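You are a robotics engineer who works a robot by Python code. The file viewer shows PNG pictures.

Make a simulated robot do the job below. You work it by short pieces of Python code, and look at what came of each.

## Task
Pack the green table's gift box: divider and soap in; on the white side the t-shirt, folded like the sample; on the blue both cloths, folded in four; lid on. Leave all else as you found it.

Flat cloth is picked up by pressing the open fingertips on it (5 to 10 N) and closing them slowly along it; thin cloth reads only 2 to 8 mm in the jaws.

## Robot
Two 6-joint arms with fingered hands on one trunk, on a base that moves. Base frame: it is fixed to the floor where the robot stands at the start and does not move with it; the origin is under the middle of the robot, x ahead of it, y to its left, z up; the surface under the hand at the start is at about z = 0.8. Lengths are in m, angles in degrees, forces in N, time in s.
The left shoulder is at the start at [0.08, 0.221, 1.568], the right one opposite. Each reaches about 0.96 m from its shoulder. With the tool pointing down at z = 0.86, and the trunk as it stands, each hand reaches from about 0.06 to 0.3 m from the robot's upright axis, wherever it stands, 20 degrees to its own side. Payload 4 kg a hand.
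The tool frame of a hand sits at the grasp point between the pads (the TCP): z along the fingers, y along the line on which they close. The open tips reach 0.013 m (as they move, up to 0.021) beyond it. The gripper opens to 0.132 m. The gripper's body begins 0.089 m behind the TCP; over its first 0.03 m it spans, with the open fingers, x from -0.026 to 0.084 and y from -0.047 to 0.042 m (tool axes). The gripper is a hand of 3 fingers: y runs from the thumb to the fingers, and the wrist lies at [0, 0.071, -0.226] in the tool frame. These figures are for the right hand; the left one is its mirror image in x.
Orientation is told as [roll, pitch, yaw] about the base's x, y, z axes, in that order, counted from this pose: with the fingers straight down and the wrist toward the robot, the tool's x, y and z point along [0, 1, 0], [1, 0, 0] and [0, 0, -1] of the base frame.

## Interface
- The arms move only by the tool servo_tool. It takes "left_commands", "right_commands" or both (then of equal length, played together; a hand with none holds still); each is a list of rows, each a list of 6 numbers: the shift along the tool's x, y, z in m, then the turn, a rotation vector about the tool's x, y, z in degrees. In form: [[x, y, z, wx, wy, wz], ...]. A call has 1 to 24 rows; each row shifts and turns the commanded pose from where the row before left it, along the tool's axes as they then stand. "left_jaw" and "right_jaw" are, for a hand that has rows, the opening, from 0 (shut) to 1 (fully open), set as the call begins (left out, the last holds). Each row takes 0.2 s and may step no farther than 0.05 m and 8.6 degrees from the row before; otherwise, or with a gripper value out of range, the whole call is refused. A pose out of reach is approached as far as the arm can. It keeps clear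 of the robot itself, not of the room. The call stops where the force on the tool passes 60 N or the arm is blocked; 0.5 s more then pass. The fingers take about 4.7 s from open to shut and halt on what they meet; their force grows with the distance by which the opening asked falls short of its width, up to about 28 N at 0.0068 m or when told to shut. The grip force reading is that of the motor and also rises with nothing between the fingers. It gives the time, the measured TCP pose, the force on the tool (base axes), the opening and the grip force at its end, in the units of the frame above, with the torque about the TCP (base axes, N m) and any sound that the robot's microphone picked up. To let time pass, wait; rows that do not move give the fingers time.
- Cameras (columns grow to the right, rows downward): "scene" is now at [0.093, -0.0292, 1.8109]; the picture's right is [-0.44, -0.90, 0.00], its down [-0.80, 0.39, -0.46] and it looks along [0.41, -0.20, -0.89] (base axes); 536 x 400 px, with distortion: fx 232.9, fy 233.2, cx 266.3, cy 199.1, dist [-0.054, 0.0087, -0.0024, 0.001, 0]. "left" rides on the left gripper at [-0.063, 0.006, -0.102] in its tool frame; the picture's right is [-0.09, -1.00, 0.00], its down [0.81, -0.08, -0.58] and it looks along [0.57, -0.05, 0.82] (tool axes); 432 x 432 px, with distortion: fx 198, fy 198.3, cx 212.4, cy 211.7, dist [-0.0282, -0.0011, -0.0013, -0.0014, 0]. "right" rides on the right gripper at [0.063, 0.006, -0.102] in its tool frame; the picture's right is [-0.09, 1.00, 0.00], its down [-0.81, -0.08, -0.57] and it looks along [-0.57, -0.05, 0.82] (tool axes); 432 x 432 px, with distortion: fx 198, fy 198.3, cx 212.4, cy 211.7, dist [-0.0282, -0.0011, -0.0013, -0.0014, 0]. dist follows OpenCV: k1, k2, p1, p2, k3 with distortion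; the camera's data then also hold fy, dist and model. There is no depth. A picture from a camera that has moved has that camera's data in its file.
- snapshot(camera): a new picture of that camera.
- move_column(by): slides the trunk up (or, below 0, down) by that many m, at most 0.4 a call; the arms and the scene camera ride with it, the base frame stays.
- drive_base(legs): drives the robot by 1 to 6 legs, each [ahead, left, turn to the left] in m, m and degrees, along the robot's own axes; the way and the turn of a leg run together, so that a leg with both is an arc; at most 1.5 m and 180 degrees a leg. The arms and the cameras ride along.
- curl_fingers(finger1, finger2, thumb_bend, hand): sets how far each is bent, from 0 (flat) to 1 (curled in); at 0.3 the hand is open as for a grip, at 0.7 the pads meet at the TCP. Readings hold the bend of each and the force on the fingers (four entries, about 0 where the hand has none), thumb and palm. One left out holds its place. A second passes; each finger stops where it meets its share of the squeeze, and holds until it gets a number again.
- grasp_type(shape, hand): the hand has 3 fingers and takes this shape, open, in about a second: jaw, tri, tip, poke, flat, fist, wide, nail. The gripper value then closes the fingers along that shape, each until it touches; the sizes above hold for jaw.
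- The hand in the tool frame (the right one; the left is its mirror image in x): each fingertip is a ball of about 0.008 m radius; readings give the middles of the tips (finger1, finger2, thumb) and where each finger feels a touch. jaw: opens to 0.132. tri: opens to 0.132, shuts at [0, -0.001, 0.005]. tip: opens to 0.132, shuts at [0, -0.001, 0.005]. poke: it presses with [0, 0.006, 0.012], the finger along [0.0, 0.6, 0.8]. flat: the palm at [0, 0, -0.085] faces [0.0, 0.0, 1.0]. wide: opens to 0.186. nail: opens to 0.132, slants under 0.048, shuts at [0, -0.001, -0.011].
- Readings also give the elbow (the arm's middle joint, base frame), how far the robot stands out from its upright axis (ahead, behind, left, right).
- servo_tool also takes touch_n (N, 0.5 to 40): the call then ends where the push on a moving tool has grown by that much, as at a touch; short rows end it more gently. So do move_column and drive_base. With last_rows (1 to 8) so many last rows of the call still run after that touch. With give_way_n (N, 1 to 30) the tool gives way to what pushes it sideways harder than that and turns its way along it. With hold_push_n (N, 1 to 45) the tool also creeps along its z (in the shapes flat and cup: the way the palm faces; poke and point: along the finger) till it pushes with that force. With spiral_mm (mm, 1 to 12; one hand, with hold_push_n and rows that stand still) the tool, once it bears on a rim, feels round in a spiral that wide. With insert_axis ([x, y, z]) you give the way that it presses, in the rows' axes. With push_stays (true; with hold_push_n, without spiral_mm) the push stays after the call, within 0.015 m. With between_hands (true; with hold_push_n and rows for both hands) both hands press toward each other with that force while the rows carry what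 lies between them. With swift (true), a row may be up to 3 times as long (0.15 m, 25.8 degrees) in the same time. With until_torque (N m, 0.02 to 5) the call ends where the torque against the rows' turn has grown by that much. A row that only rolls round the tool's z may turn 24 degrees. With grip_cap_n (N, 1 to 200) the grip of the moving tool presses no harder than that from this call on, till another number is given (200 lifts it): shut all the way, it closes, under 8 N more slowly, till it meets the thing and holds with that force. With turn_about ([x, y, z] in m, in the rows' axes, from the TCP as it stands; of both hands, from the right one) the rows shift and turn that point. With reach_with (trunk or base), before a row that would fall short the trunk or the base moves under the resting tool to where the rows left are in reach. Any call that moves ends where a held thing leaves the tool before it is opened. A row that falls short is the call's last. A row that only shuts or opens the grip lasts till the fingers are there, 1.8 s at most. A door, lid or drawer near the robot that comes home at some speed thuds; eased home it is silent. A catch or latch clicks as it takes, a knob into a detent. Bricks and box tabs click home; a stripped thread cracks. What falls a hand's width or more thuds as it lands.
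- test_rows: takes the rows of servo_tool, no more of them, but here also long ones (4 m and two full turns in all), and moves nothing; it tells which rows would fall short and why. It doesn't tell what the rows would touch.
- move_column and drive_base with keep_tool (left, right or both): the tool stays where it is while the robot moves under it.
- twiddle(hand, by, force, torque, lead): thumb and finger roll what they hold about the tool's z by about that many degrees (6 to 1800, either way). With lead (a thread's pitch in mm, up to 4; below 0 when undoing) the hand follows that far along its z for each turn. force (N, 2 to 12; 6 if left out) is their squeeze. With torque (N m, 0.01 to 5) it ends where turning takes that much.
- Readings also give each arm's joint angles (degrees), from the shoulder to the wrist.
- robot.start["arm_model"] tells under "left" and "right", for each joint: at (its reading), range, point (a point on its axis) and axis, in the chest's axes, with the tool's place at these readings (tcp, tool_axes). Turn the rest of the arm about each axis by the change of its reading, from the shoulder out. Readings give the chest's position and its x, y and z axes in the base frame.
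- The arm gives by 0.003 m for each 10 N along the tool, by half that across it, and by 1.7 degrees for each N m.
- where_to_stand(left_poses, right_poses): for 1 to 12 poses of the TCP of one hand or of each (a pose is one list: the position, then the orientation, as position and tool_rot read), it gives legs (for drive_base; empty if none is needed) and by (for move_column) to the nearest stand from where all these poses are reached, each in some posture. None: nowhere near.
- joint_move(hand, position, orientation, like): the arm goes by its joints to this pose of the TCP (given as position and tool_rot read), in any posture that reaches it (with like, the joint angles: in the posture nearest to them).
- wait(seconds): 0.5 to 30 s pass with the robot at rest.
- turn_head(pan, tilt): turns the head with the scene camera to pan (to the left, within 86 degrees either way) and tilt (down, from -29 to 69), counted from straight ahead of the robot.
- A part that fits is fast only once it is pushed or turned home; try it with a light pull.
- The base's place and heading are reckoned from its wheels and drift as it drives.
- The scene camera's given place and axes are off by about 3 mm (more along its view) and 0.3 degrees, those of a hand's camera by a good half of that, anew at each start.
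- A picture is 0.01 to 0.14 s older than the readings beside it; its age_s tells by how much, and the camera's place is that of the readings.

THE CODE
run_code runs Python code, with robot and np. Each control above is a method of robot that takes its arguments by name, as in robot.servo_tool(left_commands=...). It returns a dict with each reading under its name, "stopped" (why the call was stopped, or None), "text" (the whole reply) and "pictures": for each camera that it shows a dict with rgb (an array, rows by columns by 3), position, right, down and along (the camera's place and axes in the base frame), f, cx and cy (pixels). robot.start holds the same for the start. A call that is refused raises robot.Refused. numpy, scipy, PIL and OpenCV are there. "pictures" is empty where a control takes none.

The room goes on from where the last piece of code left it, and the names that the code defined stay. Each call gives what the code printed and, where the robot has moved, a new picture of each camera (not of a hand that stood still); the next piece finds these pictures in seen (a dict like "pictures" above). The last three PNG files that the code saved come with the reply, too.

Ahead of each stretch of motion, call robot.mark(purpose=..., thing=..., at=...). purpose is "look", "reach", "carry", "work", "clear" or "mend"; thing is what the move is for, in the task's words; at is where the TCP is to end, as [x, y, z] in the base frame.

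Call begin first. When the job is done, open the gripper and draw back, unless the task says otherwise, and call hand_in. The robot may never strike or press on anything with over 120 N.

Request:
begin()

```text
The code runs in /workdir/runs/start0.
t: 0.0
left_position: [0.6014, 0.2199, 0.9286]
left_tool_rot: [0.0, 0.0, 0.0]
left_force: [0.0, 0.0, 0.0]
left_wrist_torque: [0.0, 0.0, 0.0]
left_opening: 0.1318
left_gripper_force: 0.0
left_shape: jaw
left_bend: [0.3, 0.3, 0.3]
left_finger forces: [0.1, 0.0, 0.1, 0.1, 0.0, 0.0]
left_fingertips: [[-0.0115, 0.0735, 0.0045], [0.0116, 0.0733, 0.0046], [0.0008, -0.0752, 0.0039]]
left_joint angles: [0.0, 44.3, 0.0, 22.6, 0.0, -106.7, 0.0]
left_elbow: [0.369, 0.221, 1.326]
right_position: [0.5037, -0.4575, 0.9304]
right_tool_rot: [0.0, 0.0, 0.0]
right_force: [0.0, 0.0, 0.0]
right_wrist_torque: [0.0, 0.0, 0.0]
right_opening: 0.1318
right_gripper_force: 0.0
right_shape: jaw
right_bend: [0.3, 0.3, 0.3]
right_finger forces: [0.0, 0.0, 0.0, 0.0, 0.0, 0.0]
right_fingertips: [[0.0124, 0.0739, 0.0045], [-0.0121, 0.0739, 0.0055], [0.0008, -0.0755, 0.0031]]
right_joint angles: [25.7, 29.1, 0.0, 50.4, -17.9, -115.2, -28.1]
right_elbow: [0.274, -0.3139, 1.258]
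trunk travel left (down, up): [-0.82, 0.02]
robot x, y, heading: [-0.0053, 0.0012, 0.1]
stands out: [0.73, 0.29, 0.29, 0.51]
chest position: [0.0052, -0.001, 1.5676]
chest axes: [[1.0, 0.0, -0.0033], [0.0, 1.0, 0.0006], [0.0033, -0.0006, 1.0]]
head pan, tilt: [-26.2, 62.7]
at 0 s; pictures: scene, right, left
```

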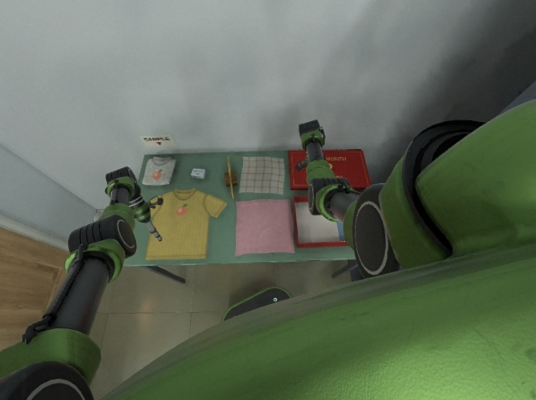

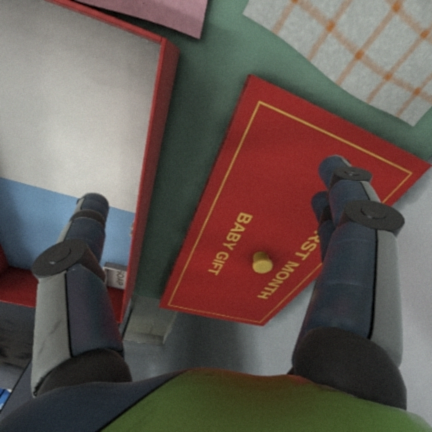

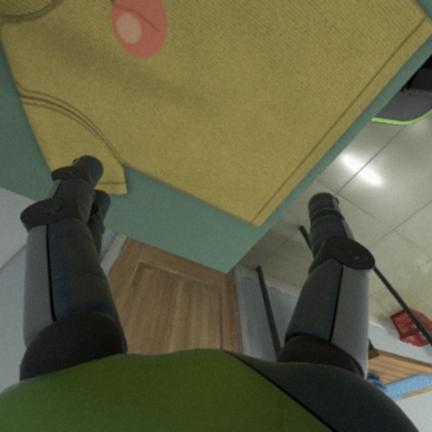

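```python
import cv2, json
from PIL import Image
print(robot.start.keys())
for k,v in robot.start.items():
    if k!='pictures': print(k, v)
for k,p in robot.start['pictures'].items():
    print(k, {a:(b if a!='rgb' else b.shape) for a,b in p.items()})
im=robot.start['pictures']['scene']['rgb']
c=im[120:290,110:390]
Image.fromarray(cv2.resize(c,None,fx=5,fy=5,interpolation=cv2.INTER_CUBIC)).save('a.png')
print([m for m in dir(robot) if not m.startswith('_')])
```

```text
dict_keys(['stopped', 'text', 't', 'left_position', 'left_tool_rot', 'left_force', 'left_wrist_torque', 'left_opening', 'left_gripper_force', 'left_shape', 'left_bend', 'left_finger forces', 'left_fingertips', 'left_joint angles', 'left_elbow', 'right_position', 'right_tool_rot', 'right_force', 'right_wrist_torque', 'right_opening', 'right_gripper_force', 'right_shape', 'right_bend', 'right_finger forces', 'right_fingertips', 'right_joint angles', 'right_elbow', 'trunk travel left (down, up)', 'robot x, y, heading', 'stands out', 'chest position', 'chest axes', 'head pan, tilt', 'pictures', 'arm_model'])
stopped None
text t: 0.0
left_position: [0.6014, 0.2199, 0.9286]
left_tool_rot: [0.0, 0.0, 0.0]
left_force: [0.0, 0.0, 0.0]
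left_wrist_torque: [0.0, 0.0, 0.0]
left_opening: 0.1318
left_gripper_force: 0.0
left_shape: jaw
left_bend: [0.3, 0.3, 0.3]
left_finger forces: [0.1, 0.0, 0.1, 0.1, 0.0, 0.0]
left_fingertips: [[-0.0115, 0.0735, 0.0045], [0.0116, 0.0733, 0.0046], [0.0008, -0.0752, 0.0039]]
left_joint angles: [0.0, 44.3, 0.0, 22.6, 0.0, -106.7, 0.0]
left_elbow: [0.369, 0.221, 1.326]
right_position: [0.5037, -0.4575, 0.9304]
right_tool_rot: [0.0, 0.0, 0.0]
right_force: [0.0, 0.0, 0.0]
right_wrist_torque: [0.0, 0.0, 0.0]
right_opening: 0.1318
right_gripper_force: 0.0
right_shape: jaw
right_bend: [0.3, 0.3, 0.3]
right_finger forces: [0.0, 0.0, 0.0, 0.0, 0.0, 0.0]
right_fingertips: [[0.0124, 0.0739, 0.0045], [-0.0121, 0.0739, 0.0055], [0.0008, -0.0755, 0.0031]]
right_joint angles: [25.7, 29.1, 0.0, 50.4, -17.9, -115.2, -28.1]
right_elbow: [0.274, -0.3139, 1.258]
trunk travel left (down, up): [-0.82, 0.02]
robot x, y, heading: [-0.0053, 0.0012, 0.1]
stands out: [0.73, 0.29, 0.29, 0.51]
chest position: [0.0052, -0.001, 1.5676]
chest axes: [[1.0, 0.0, -0.0033], [0.0, 1.0, 0.0006], [0.0033, -0.0006, 1.0]]
head pan, tilt: [-26.2, 62.7]
t 0.0
left_position [0.6014, 0.2199, 0.9286]
left_tool_rot [0.0, 0.0, 0.0]
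left_force [0.0, 0.0, 0.0]
left_wrist_torque [0.0, 0.0, 0.0]
left_opening 0.1318
left_gripper_force 0.0
left_shape jaw
left_bend [0.3, 0.3, 0.3]
left_finger forces [0.1, 0.0, 0.1, 0.1, 0.0, 0.0]
left_fingertips [[-0.0115, 0.0735, 0.0045], [0.0116, 0.0733, 0.0046], [0.0008, -0.0752, 0.0039]]
left_joint angles [0.0, 44.3, 0.0, 22.6, 0.0, -106.7, 0.0]
left_elbow [0.369, 0.221, 1.326]
right_position [0.5037, -0.4575, 0.9304]
right_tool_rot [0.0, 0.0, 0.0]
right_force [0.0, 0.0, 0.0]
right_wrist_torque [0.0, 0.0, 0.0]
right_opening 0.1318
right_gripper_force 0.0
right_shape jaw
right_bend [0.3, 0.3, 0.3]
right_finger forces [0.0, 0.0, 0.0, 0.0, 0.0, 0.0]
right_fingertips [[0.0124, 0.0739, 0.0045], [-0.0121, 0.0739, 0.0055], [0.0008, -0.0755, 0.0031]]
right_joint angles [25.7, 29.1, 0.0, 50.4, -17.9, -115.2, -28.1]
right_elbow [0.274, -0.3139, 1.258]
trunk travel left (down, up) [-0.82, 0.02]
robot x, y, heading [-0.0053, 0.0012, 0.1]
stands out [0.73, 0.29, 0.29, 0.51]
chest position [0.0052, -0.001, 1.5676]
chest axes [[1.0, 0.0, -0.0033], [0.0, 1.0, 0.0006], [0.0033, -0.0006, 1.0]]
head pan, tilt [-26.2, 62.7]
arm_model {'left': {'at': [-0.02, 44.27, 0.0, 22.59, 0.03, -106.71, 0.0], 'range': [[-107.0, 107.0], [-66.0, 124.0], [0.0, 0.0], [2.0, 147.0], [-164.0, 164.0], [-115.0, 115.0], [-172.0, 172.0]], 'point': [[0.0745, 0.2219, 0.1039], [0.0748, 0.2218, 0.0002], [0.1536, 0.2218, -0.0801], [0.3645, 0.2216, -0.2408], [0.4505, 0.2215, -0.3185], [0.6647, 0.2214, -0.4092], [0.62, 0.2213, -0.4631]], 'axis': [[-0.0033, 0.0006, 1.0], [-0.0004, -1.0, 0.0006], [0.0, 0.0, 0.0], [-0.0004, -1.0, 0.0006], [-0.9208, 0.0006, 0.39], [-0.0002, -1.0, 0.0011], [0.6383, 0.0008, 0.7698]], 'slides': [False, False, False, False, False, False, False], 'tcp': [0.5953, 0.2211, -0.6352], 'tool_axes':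 [[0.0001, 1.0, -0.0011], [1.0, -0.0001, 0.0058], [0.0058, -0.0011, -1.0]]}, 'right': {'at': [25.68, 29.06, 0.0, 50.36, -17.89, -115.24, -28.1], 'range': [[-107.0, 107.0], [-66.0, 124.0], [0.0, 0.0], [2.0, 147.0], [-164.0, 164.0], [-115.0, 115.0], [-172.0, 172.0]], 'point': [[0.0745, -0.2198, 0.1041], [0.0748, -0.2198, 0.0005], [0.1244, -0.2436, -0.0976], [0.2699, -0.3133, -0.3081], [0.3608, -0.357, -0.3652], [0.5669, -0.4561, -0.4071], [0.5223, -0.4561, -0.461]], 'axis': [[0.0033, -0.0006, -1.0], [-0.4333, -0.9012, -0.0009], [0.0, 0.0, 0.0], [-0.4333, -0.9012, -0.0009], [0.8865, -0.4261, -0.1804], [-0.3625, -0.8819, 0.3014], [-0.6381, -0.0008, -0.77]], 'slides': [False, False, False, False, False, False, False], 'tcp': [0.4976, -0.4563, -0.6332], 'tool_axes': [[-0.0001, 1.0, -0.001], [1.0, 0.0001, 0.0061], [0.0061, -0.001, -1.0]]}}
scene {'position': array([ 0.093 , -0.0292,  1.8109]), 'right': array([-0.4412, -0.8974,  0.0009]), 'down': array([-0.799 ,  0.3924, -0.4557]), 'along': array([ 0.4086, -0.2018, -0.8901]), 'f': 232.9, 'cx': 266.3, 'cy': 199.1, 'fy': 233.2, 'dist': array([-0.054 ,  0.0087, -0.0024,  0.001 ,  0.    ]), 'model': 'radial', 'age_s': 0.094, 'rgb': (400, 536, 3)}
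right {'position': array([ 0.5097, -0.3948,  1.0329]), 'right': array([ 9.957e-01, -9.220e-02, -1.000e-04]), 'down': array([-0.0755, -0.8155,  0.5737]), 'along': array([-0.0529, -0.5713, -0.819 ]), 'f': 198.0, 'cx': 212.4, 'cy': 211.7, 'fy': 198.3, 'dist': array([-0.0282, -0.0011, -0.0013, -0.0014,  0.    ]), 'model': 'radial', 'age_s': 0.12, 'rgb': (432, 432, 3)}
left {'position': array([0.6074, 0.1571, 1.0306]), 'right': array([-9.957e-01, -9.300e-02, -2.000e-04]), 'down': array([-0.0761,  0.8137,  0.5762]), 'along': array([-0.0534,  0.5738, -0.8173]), 'f': 198.0, 'cx': 212.4, 'cy': 211.7, 'fy': 198.3, 'dist': array([-0.0282, -0.0011, -0.0013, -0.0014,  0.    ]), 'model': 'radial', 'age_s': 0.094, 'rgb': (432, 432, 3)}
['Refused', 'start']
at 0 s; pictures: a.png
```

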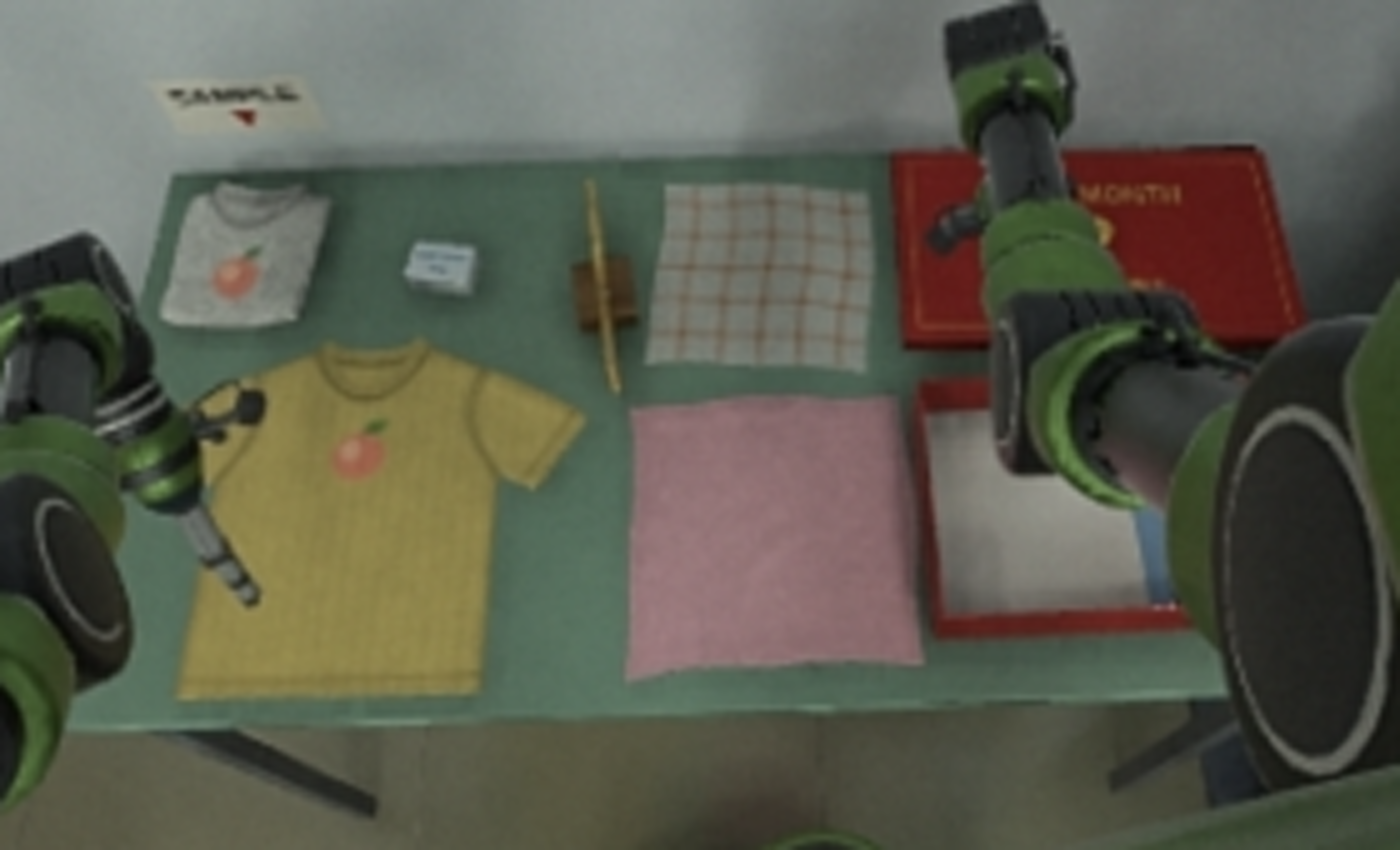

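```python
from scipy.spatial.transform import Rotation as Rot
def Kmat(p): return np.array([[p['f'],0,p['cx']],[0,p['fy'],p['cy']],[0,0,1.]])
def Rcam(p): return np.array([p['right'],p['down'],p['along']])
def proj(p,P):
    P=np.asarray(P,float); sh=P.shape[:-1]
    c=(P.reshape(-1,3)-p['position'])@Rcam(p).T
    z=np.maximum(c[:,2],1e-3); x=c[:,0]/z; y=c[:,1]/z
    k1,k2,p1,p2,k3=p['dist']; r2=x*x+y*y
    d=1+k1*r2+k2*r2**2+k3*r2**3
    xd=x*d+2*p1*x*y+p2*(r2+2*x*x); yd=y*d+p1*(r2+2*y*y)+2*p2*x*y
    uv=np.stack([p['f']*xd+p['cx'],p['fy']*yd+p['cy']],-1)
    uv[(c[:,2]<=1e-3)|(r2>4)]=-1e4
    return uv.reshape(*sh,2)
def ray(p,u,v):
    n=cv2.undistortPointsIter(np.array([[[u,v]]],float),Kmat(p),np.array(p['dist']),None,None,(3,50,1e-9))[0,0]
    d=Rcam(p).T@np.array([n[0],n[1],1]); return d/np.linalg.norm(d)
def unp(p,u,v,z):
    d=ray(p,u,v); return p['position']+d*(z-p['position'][2])/d[2]
def tri(obs):
    A=np.zeros((3,3));b=np.zeros(3)
    for p,u,v in obs:
        d=ray(p,u,v);M=np.eye(3)-np.outer(d,d);A+=M;b+=M@p['position']
    X=np.linalg.solve(A,b)
    return X,[np.round(np.linalg.norm(np.cross(X-p['position'],ray(p,u,v))),4) for p,u,v in obs]
def top(p,z,x0,x1,y0,y1,s=1500,grid=0.05,gain=1.0):
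    xs=x1-(np.arange(int((x1-x0)*s))+.5)/s; ys=y1-(np.arange(int((y1-y0)*s))+.5)/s
    X,Y=np.meshgrid(xs,ys,indexing='ij')
    uv=proj(p,np.stack([X,Y,np.full_like(X,z)],-1)).astype(np.float32)
    o=cv2.remap(np.asarray(p['rgb']).astype(np.float32),uv[...,0],uv[...,1],cv2.INTER_CUBIC)
    o=np.clip(o*gain,0,255).astype(np.uint8)
    if grid:
        ov=o.copy()
        for x in np.arange(np.ceil(x0/grid)*grid,x1,grid):
            r=int((x1-x)*s); cv2.line(ov,(0,r),(o.shape[1],r),(255,255,255),1)
        for y in np.arange(np.ceil(y0/grid)*grid,y1,grid):
            c=int((y1-y)*s); cv2.line(ov,(c,0),(c,o.shape[0]),(255,255,255),1)
        o=cv2.addWeighted(o,0.75,ov,0.25,0)
        for x in np.arange(np.ceil(x0/grid)*grid,x1,grid):
            r=int((x1-x)*s); cv2.putText(o,'%.2f'%x,(2,r-2),0,0.42,(0,255,255),1,cv2.LINE_AA)
        for y in np.arange(np.ceil(y0/grid)*grid,y1,grid):
            c=int((y1-y)*s); cv2.putText(o,'%.2f'%y,(c+2,12),0,0.42,(0,255,255),1,cv2.LINE_AA)
    return o
def save(o,n): Image.fromarray(o).save(n)
def snap(cam,n=8):
    ps=[robot.snapshot(camera=cam)['pictures'][cam] for i in range(n)]
    p=dict(ps[-1]); p['rgb']=np.mean([q['rgb'].astype(np.float32) for q in ps],0); return p
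def zoom(p,u0=0,u1=None,v0=0,v1=None,k=3,gain=1.0,tick=20):
    im=np.asarray(p['rgb']).astype(np.float32)
    u1=u1 or im.shape[1]; v1=v1 or im.shape[0]
    o=np.clip(cv2.resize(im[v0:v1,u0:u1],None,fx=k,fy=k,interpolation=cv2.INTER_CUBIC)*gain,0,255).astype(np.uint8)
    for u in range((u0//tick+1)*tick,u1,tick):
        c=int((u-u0+.5)*k); cv2.line(o,(c,0),(c,8),(0,255,255),1); cv2.putText(o,str(u),(c-12,20),0,0.38,(0,255,255),1,cv2.LINE_AA)
    for v in range((v0//tick+1)*tick,v1,tick):
        r=int((v-v0+.5)*k); cv2.line(o,(0,r),(8,r),(0,255,255),1); cv2.putText(o,str(v),(10,r+4),0,0.38,(0,255,255),1,cv2.LINE_AA)
    return o
S0=snap('scene',12);L0=snap('left');R0=snap('right')
save(top(S0,0.8,0.15,0.85,-0.8,0.55,s=1200,gain=1.4),'a.png')
save(zoom(R0,gain=1.3),'b.png'); save(zoom(L0,gain=1.3),'c.png')
```

```text
at 0 s; pictures: a.png, b.png, c.png
```

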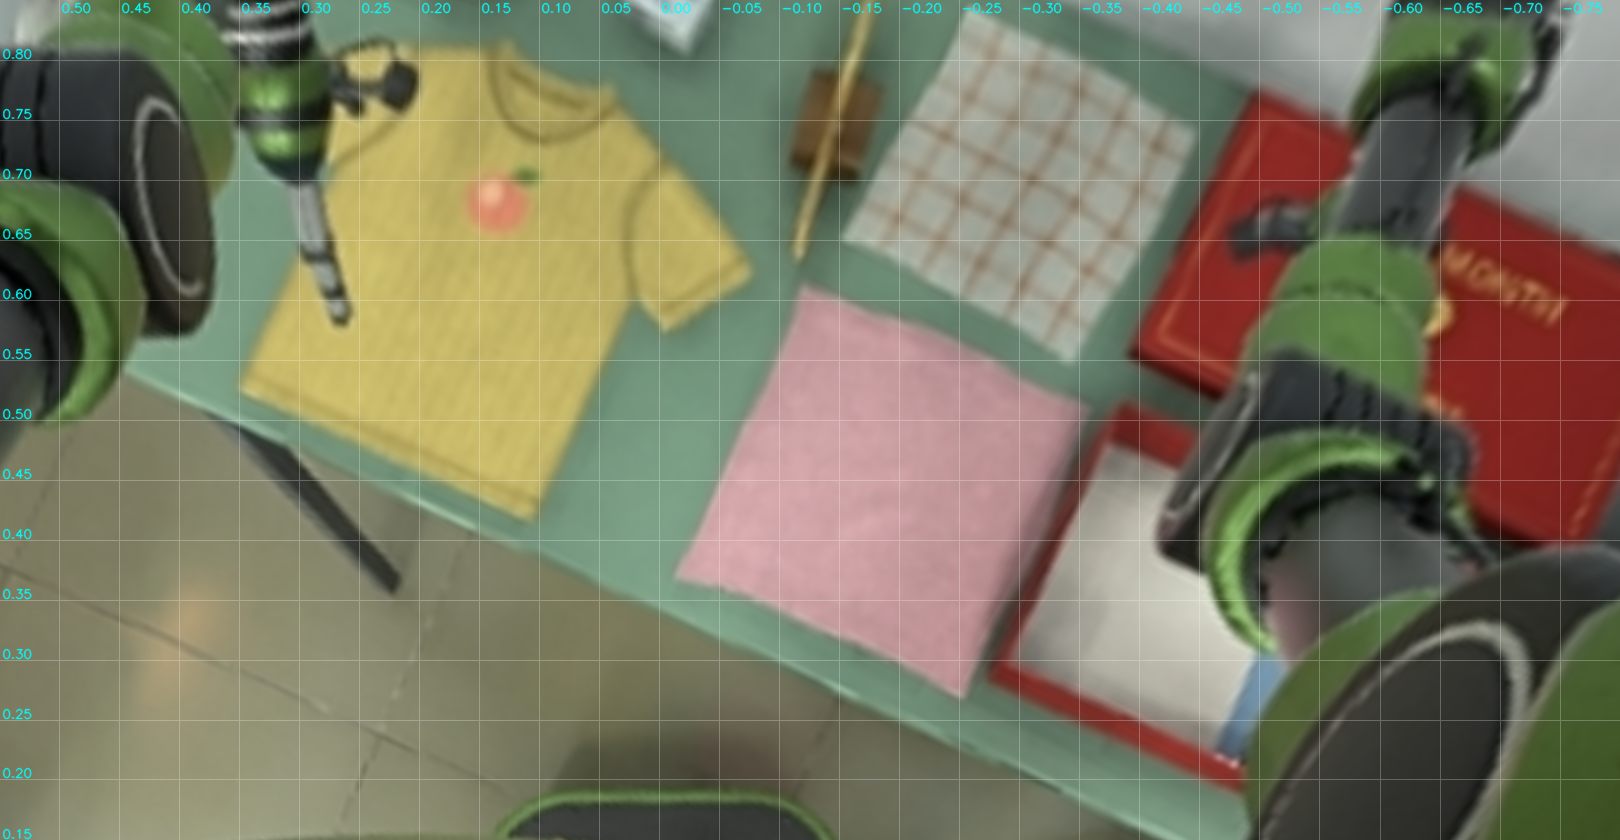

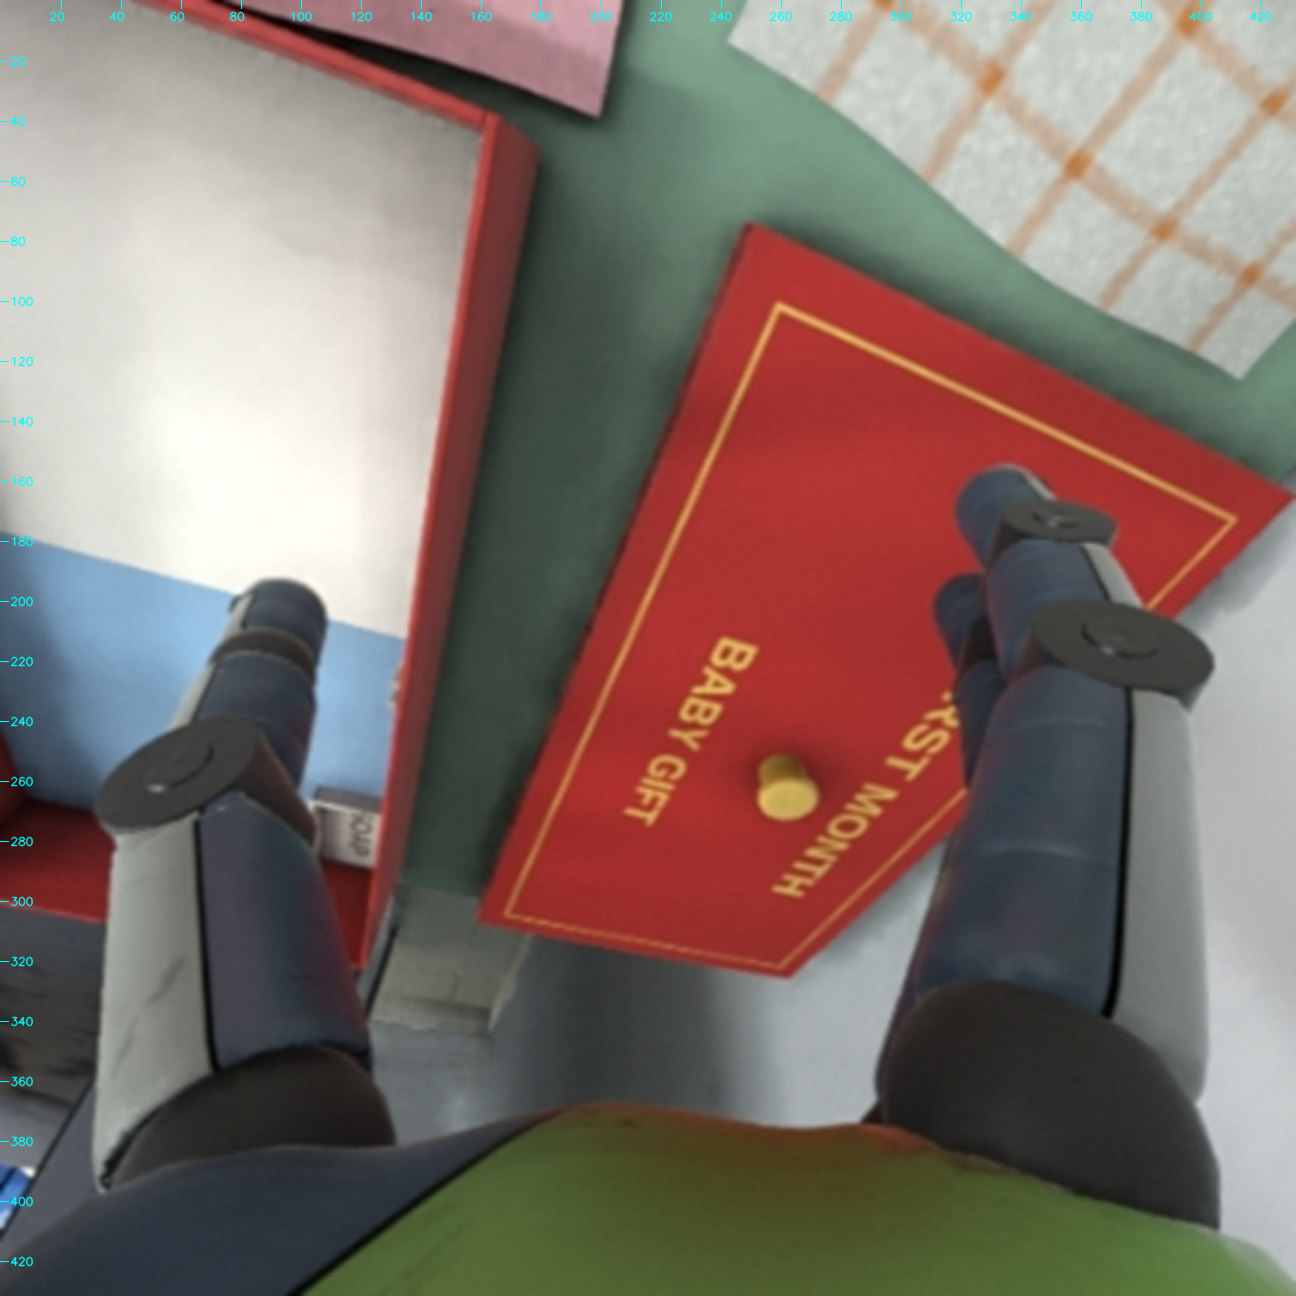

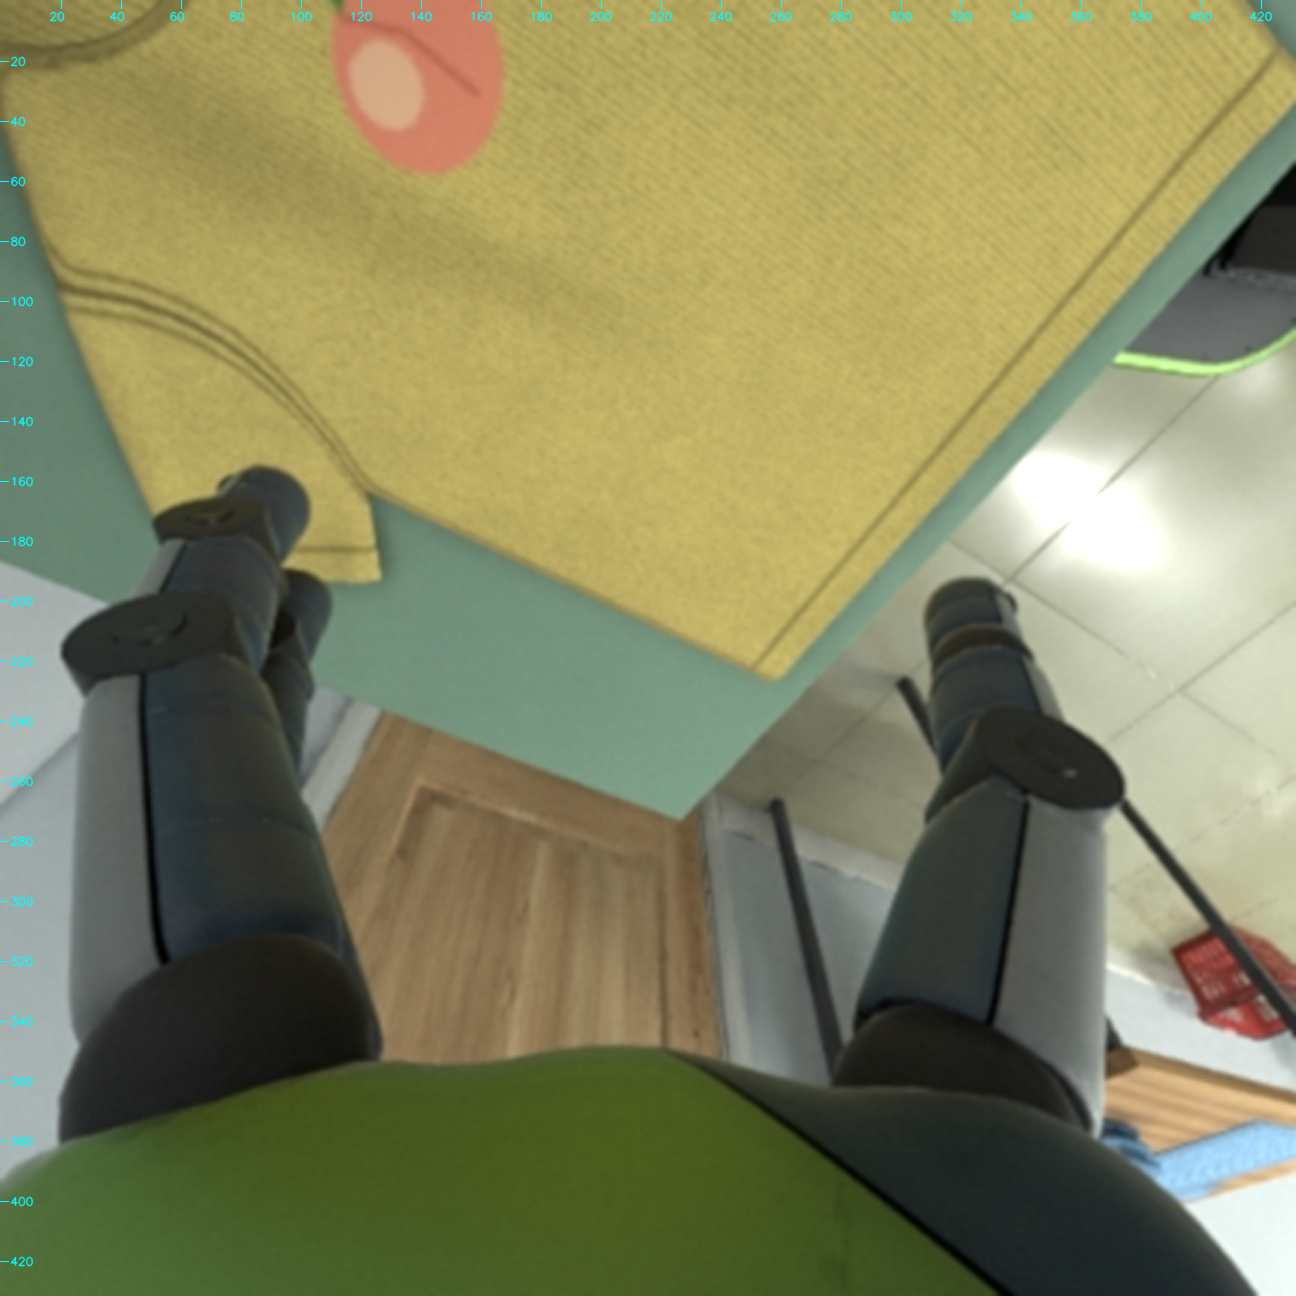

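```python
f=lambda a,b:(110+(a+.5)/5-.5,120+(b+.5)/5-.5)
print(tri([(R0,199.5,38),(S0,*f(897,397))]))
print(tri([(R0,242.5,14),(S0,*f(864,372))]))
print(tri([(R0,413,126),(S0,*f(868,191))]))
print(tri([(L0,258.5,226),(S0,*f(178,697))]))
print('lid corner',tri([(R0,249.5,74),(S0,*f(903,341))]),tri([(R0,431,164),(S0,*f(892,155))]),tri([(R0,263,325),(S0,*f(1263,150))]))
print('box corner',tri([(R0,165,38),(S0,*f(917,381))]))
for uv in [(70,728),(600,714),(1220,697),(175,175),(890,153)]:
    print(unp(S0,*f(*uv),0.8))
print(unp(L0,227,272,0.8),unp(L0,431,55,0.8),unp(L0,0,187,.8))
save(zoom(S0,130,260,125,215,k=12,gain=1.4,tick=10),'a.png')
save(zoom(S0,270,380,140,260,k=10,gain=1.4,tick=10),'b.png')
save(zoom(R0,60,180,180,330,k=8,gain=1.4,tick=10),'c.png')
```

```text
(array([ 0.504813  , -0.36210844,  0.79941244]), [np.float64(0.0057), np.float64(0.0057)])
(array([ 0.54626086, -0.34806671,  0.79010861]), [np.float64(0.0061), np.float64(0.0061)])
(array([ 0.76502092, -0.46738068,  0.76452875]), [np.float64(0.0031), np.float64(0.0031)])
(array([0.52237281, 0.34363938, 0.80119827]), [np.float64(0.0051), np.float64(0.0051)])
lid corner (array([ 0.54907547, -0.39288828,  0.81419824]), [np.float64(0.007), np.float64(0.007)]) (array([ 0.76579462, -0.49776511,  0.8104776 ]), [np.float64(0.006), np.float64(0.006)]) (array([ 0.57991835, -0.84248086,  0.83064159]), [np.float64(0.0028), np.float64(0.0028)])
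box corner (array([ 0.48485249, -0.36685206,  0.86353328]), [np.float64(0.0065), np.float64(0.0065)])
[0.54016491 0.44302773 0.8       ]
[0.35203422 0.01865383 0.8       ]
[ 0.12643649 -0.47002689  0.8       ]
[1.09766885 0.22206446 0.8       ]
[ 0.77500873 -0.49538132  0.8       ]
[0.55329608 0.45027086 0.8       ] [0.40054763 0.11778486 0.8       ] [0.88179057 0.30559511 0.8       ]
at 0 s; pictures: a.png, b.png, c.png
```

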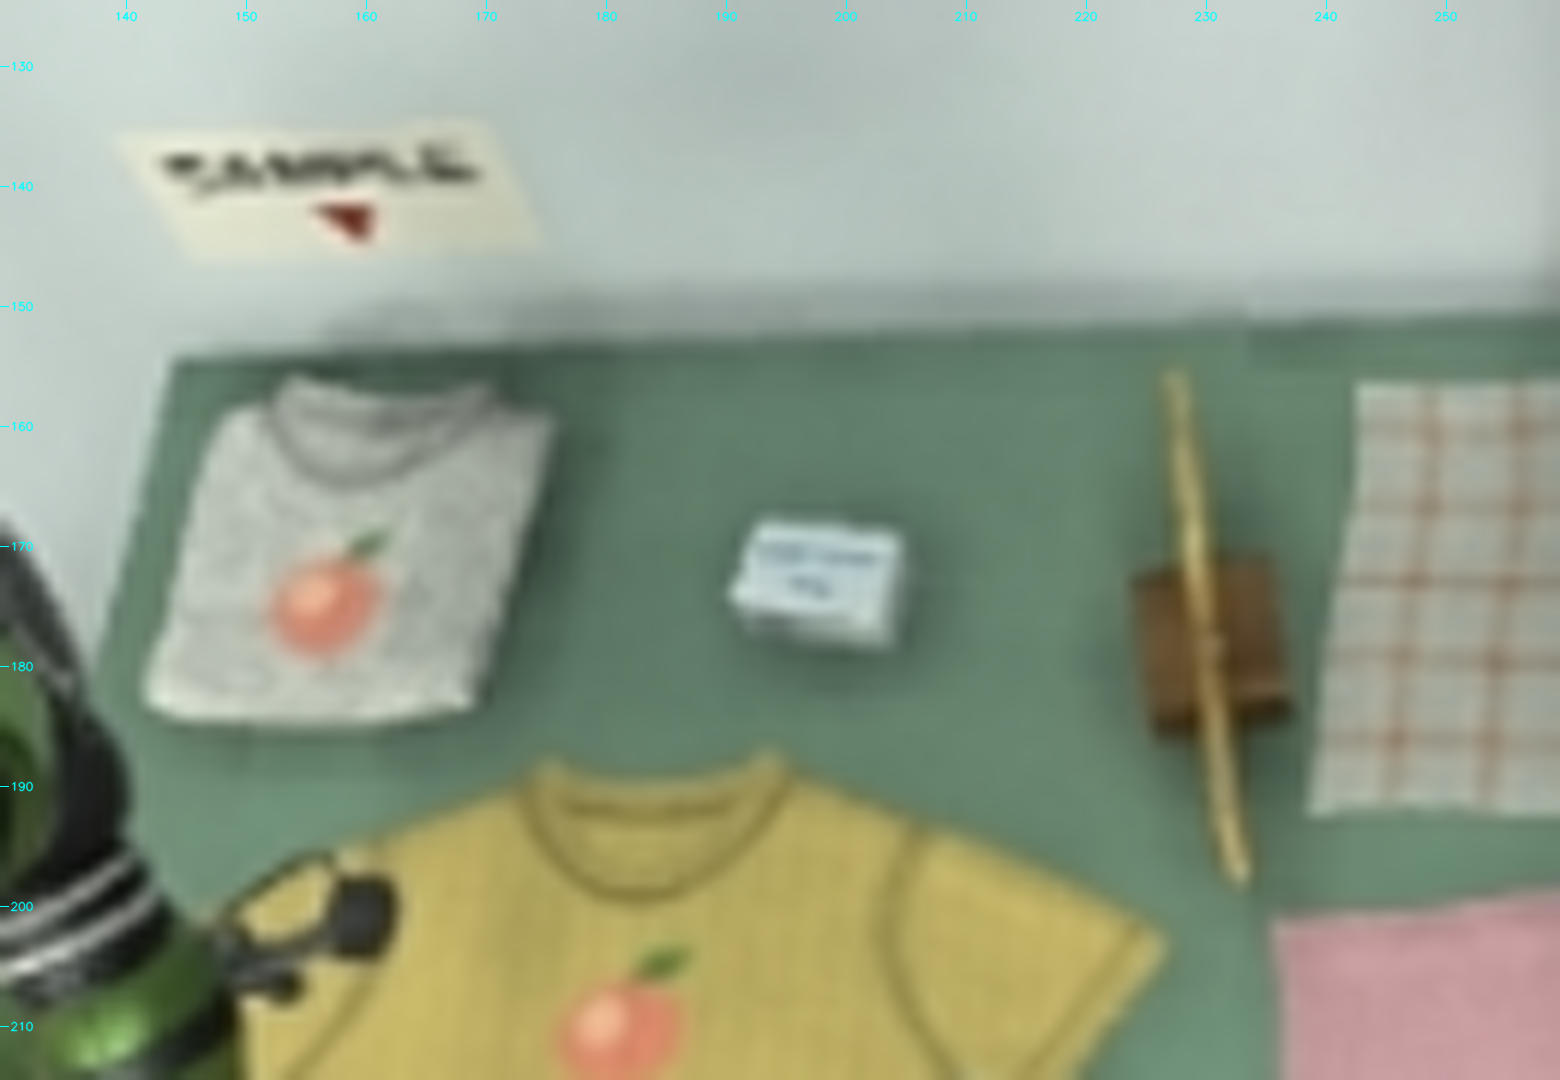

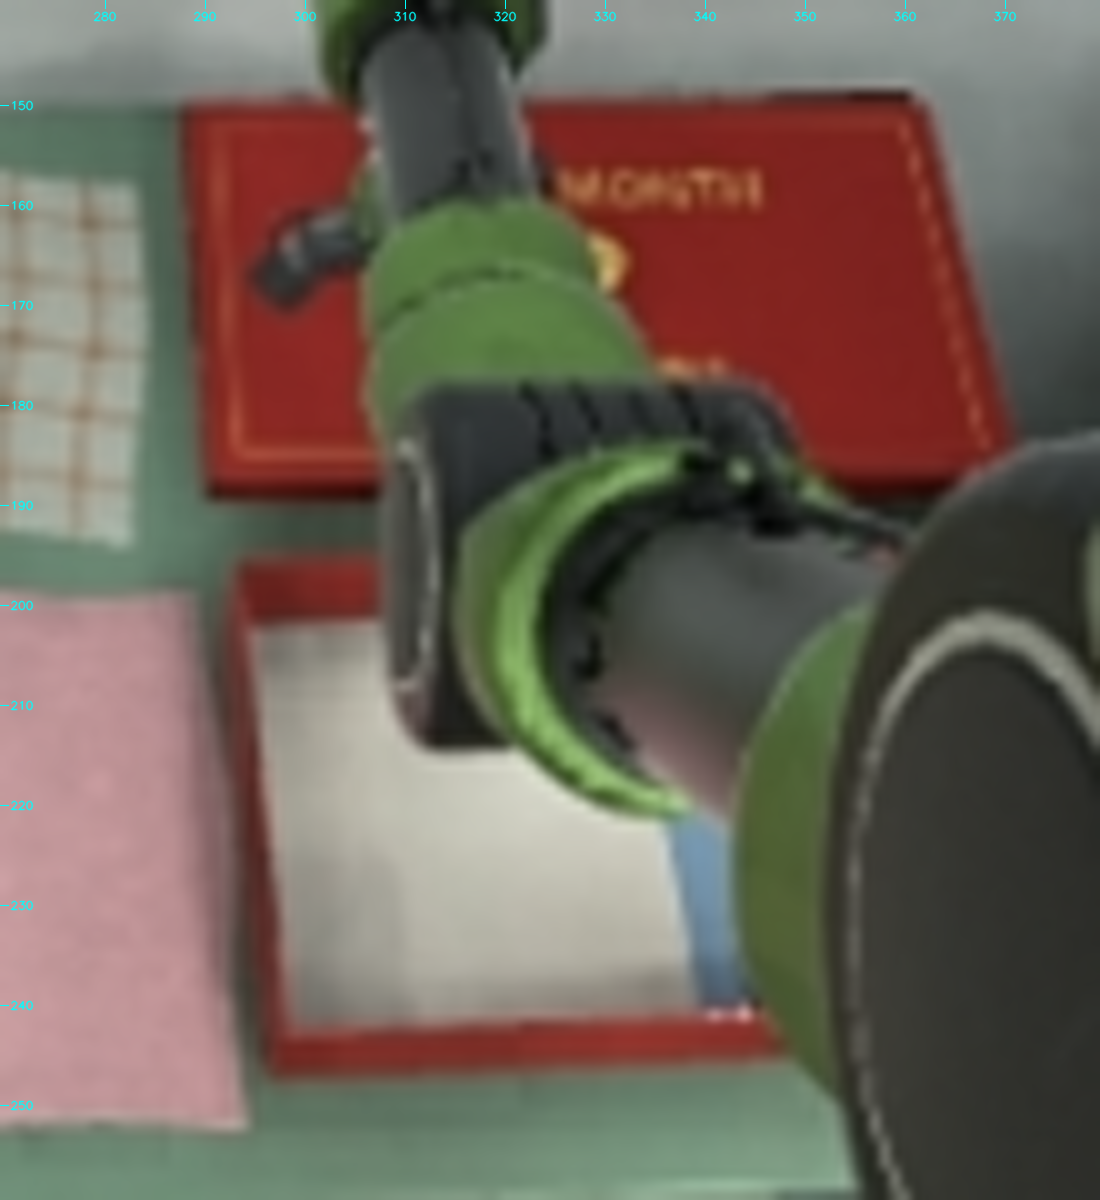

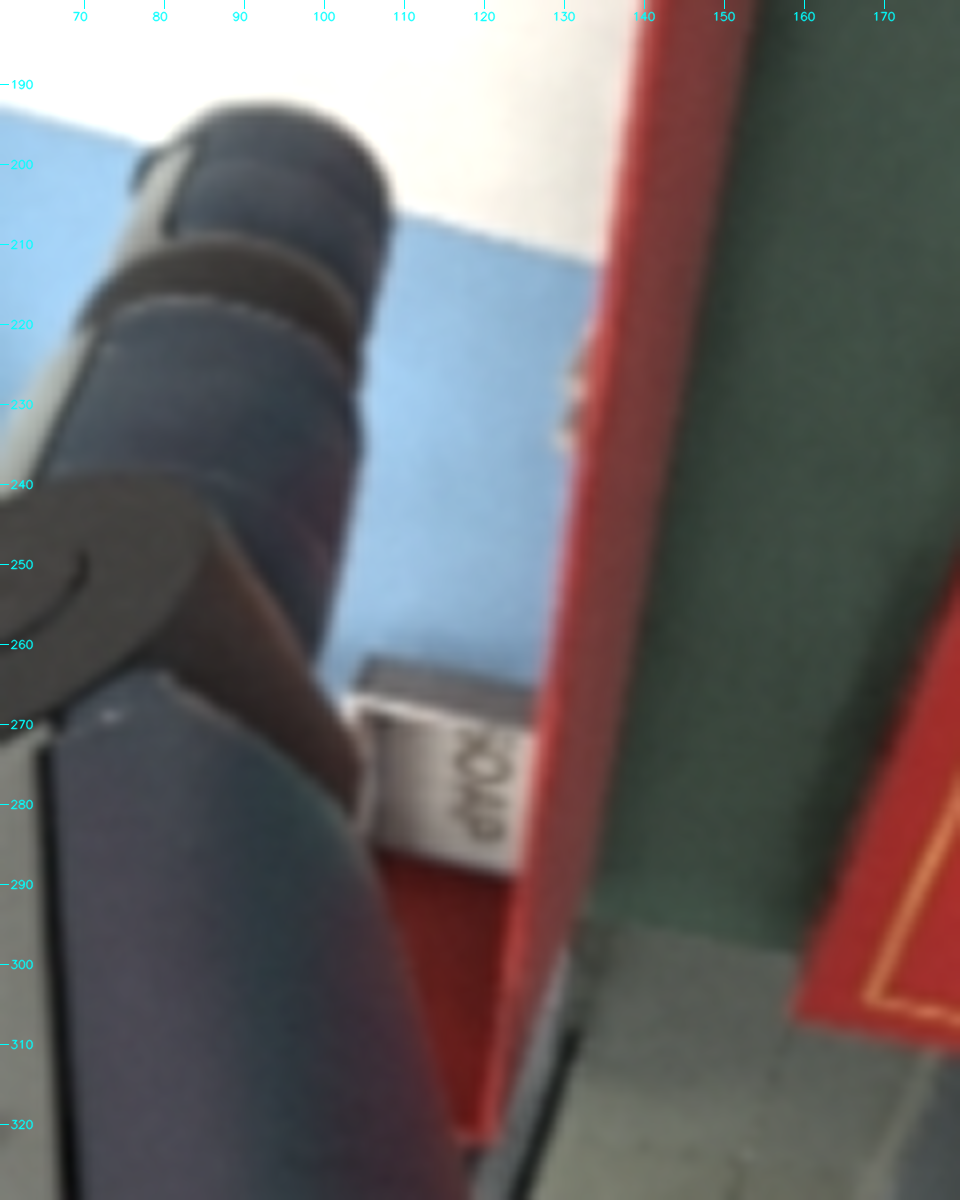

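```python
TH=-24.4
def Rz(a): return Rot.from_euler('z',a,degrees=True).as_matrix()
def T2B(P): return np.asarray(P,float)@Rz(TH).T
def B2T(P): return np.asarray(P,float)@Rz(TH)
def camT(p):
    q=dict(p)
    for k in ['position','right','down','along']: q[k]=B2T(p[k])
    return q
save(top(camT(S0),0.8,0.25,0.98,-0.62,0.72,s=1300,gain=1.4),'a.png')
save(top(camT(R0),0.8,0.25,0.98,-0.62,0.0,s=1600,gain=1.4),'b.png')
save(top(camT(L0),0.8,0.25,0.98,0.1,0.72,s=1600,gain=1.4),'c.png')
for k in ['left_position','right_position']: print(B2T(robot.start[k]))
```

```text
[0.45684349 0.44870034 0.9286    ]
[ 0.64770664 -0.20855707  0.9304    ]
at 0 s; pictures: a.png, b.png, c.png
```

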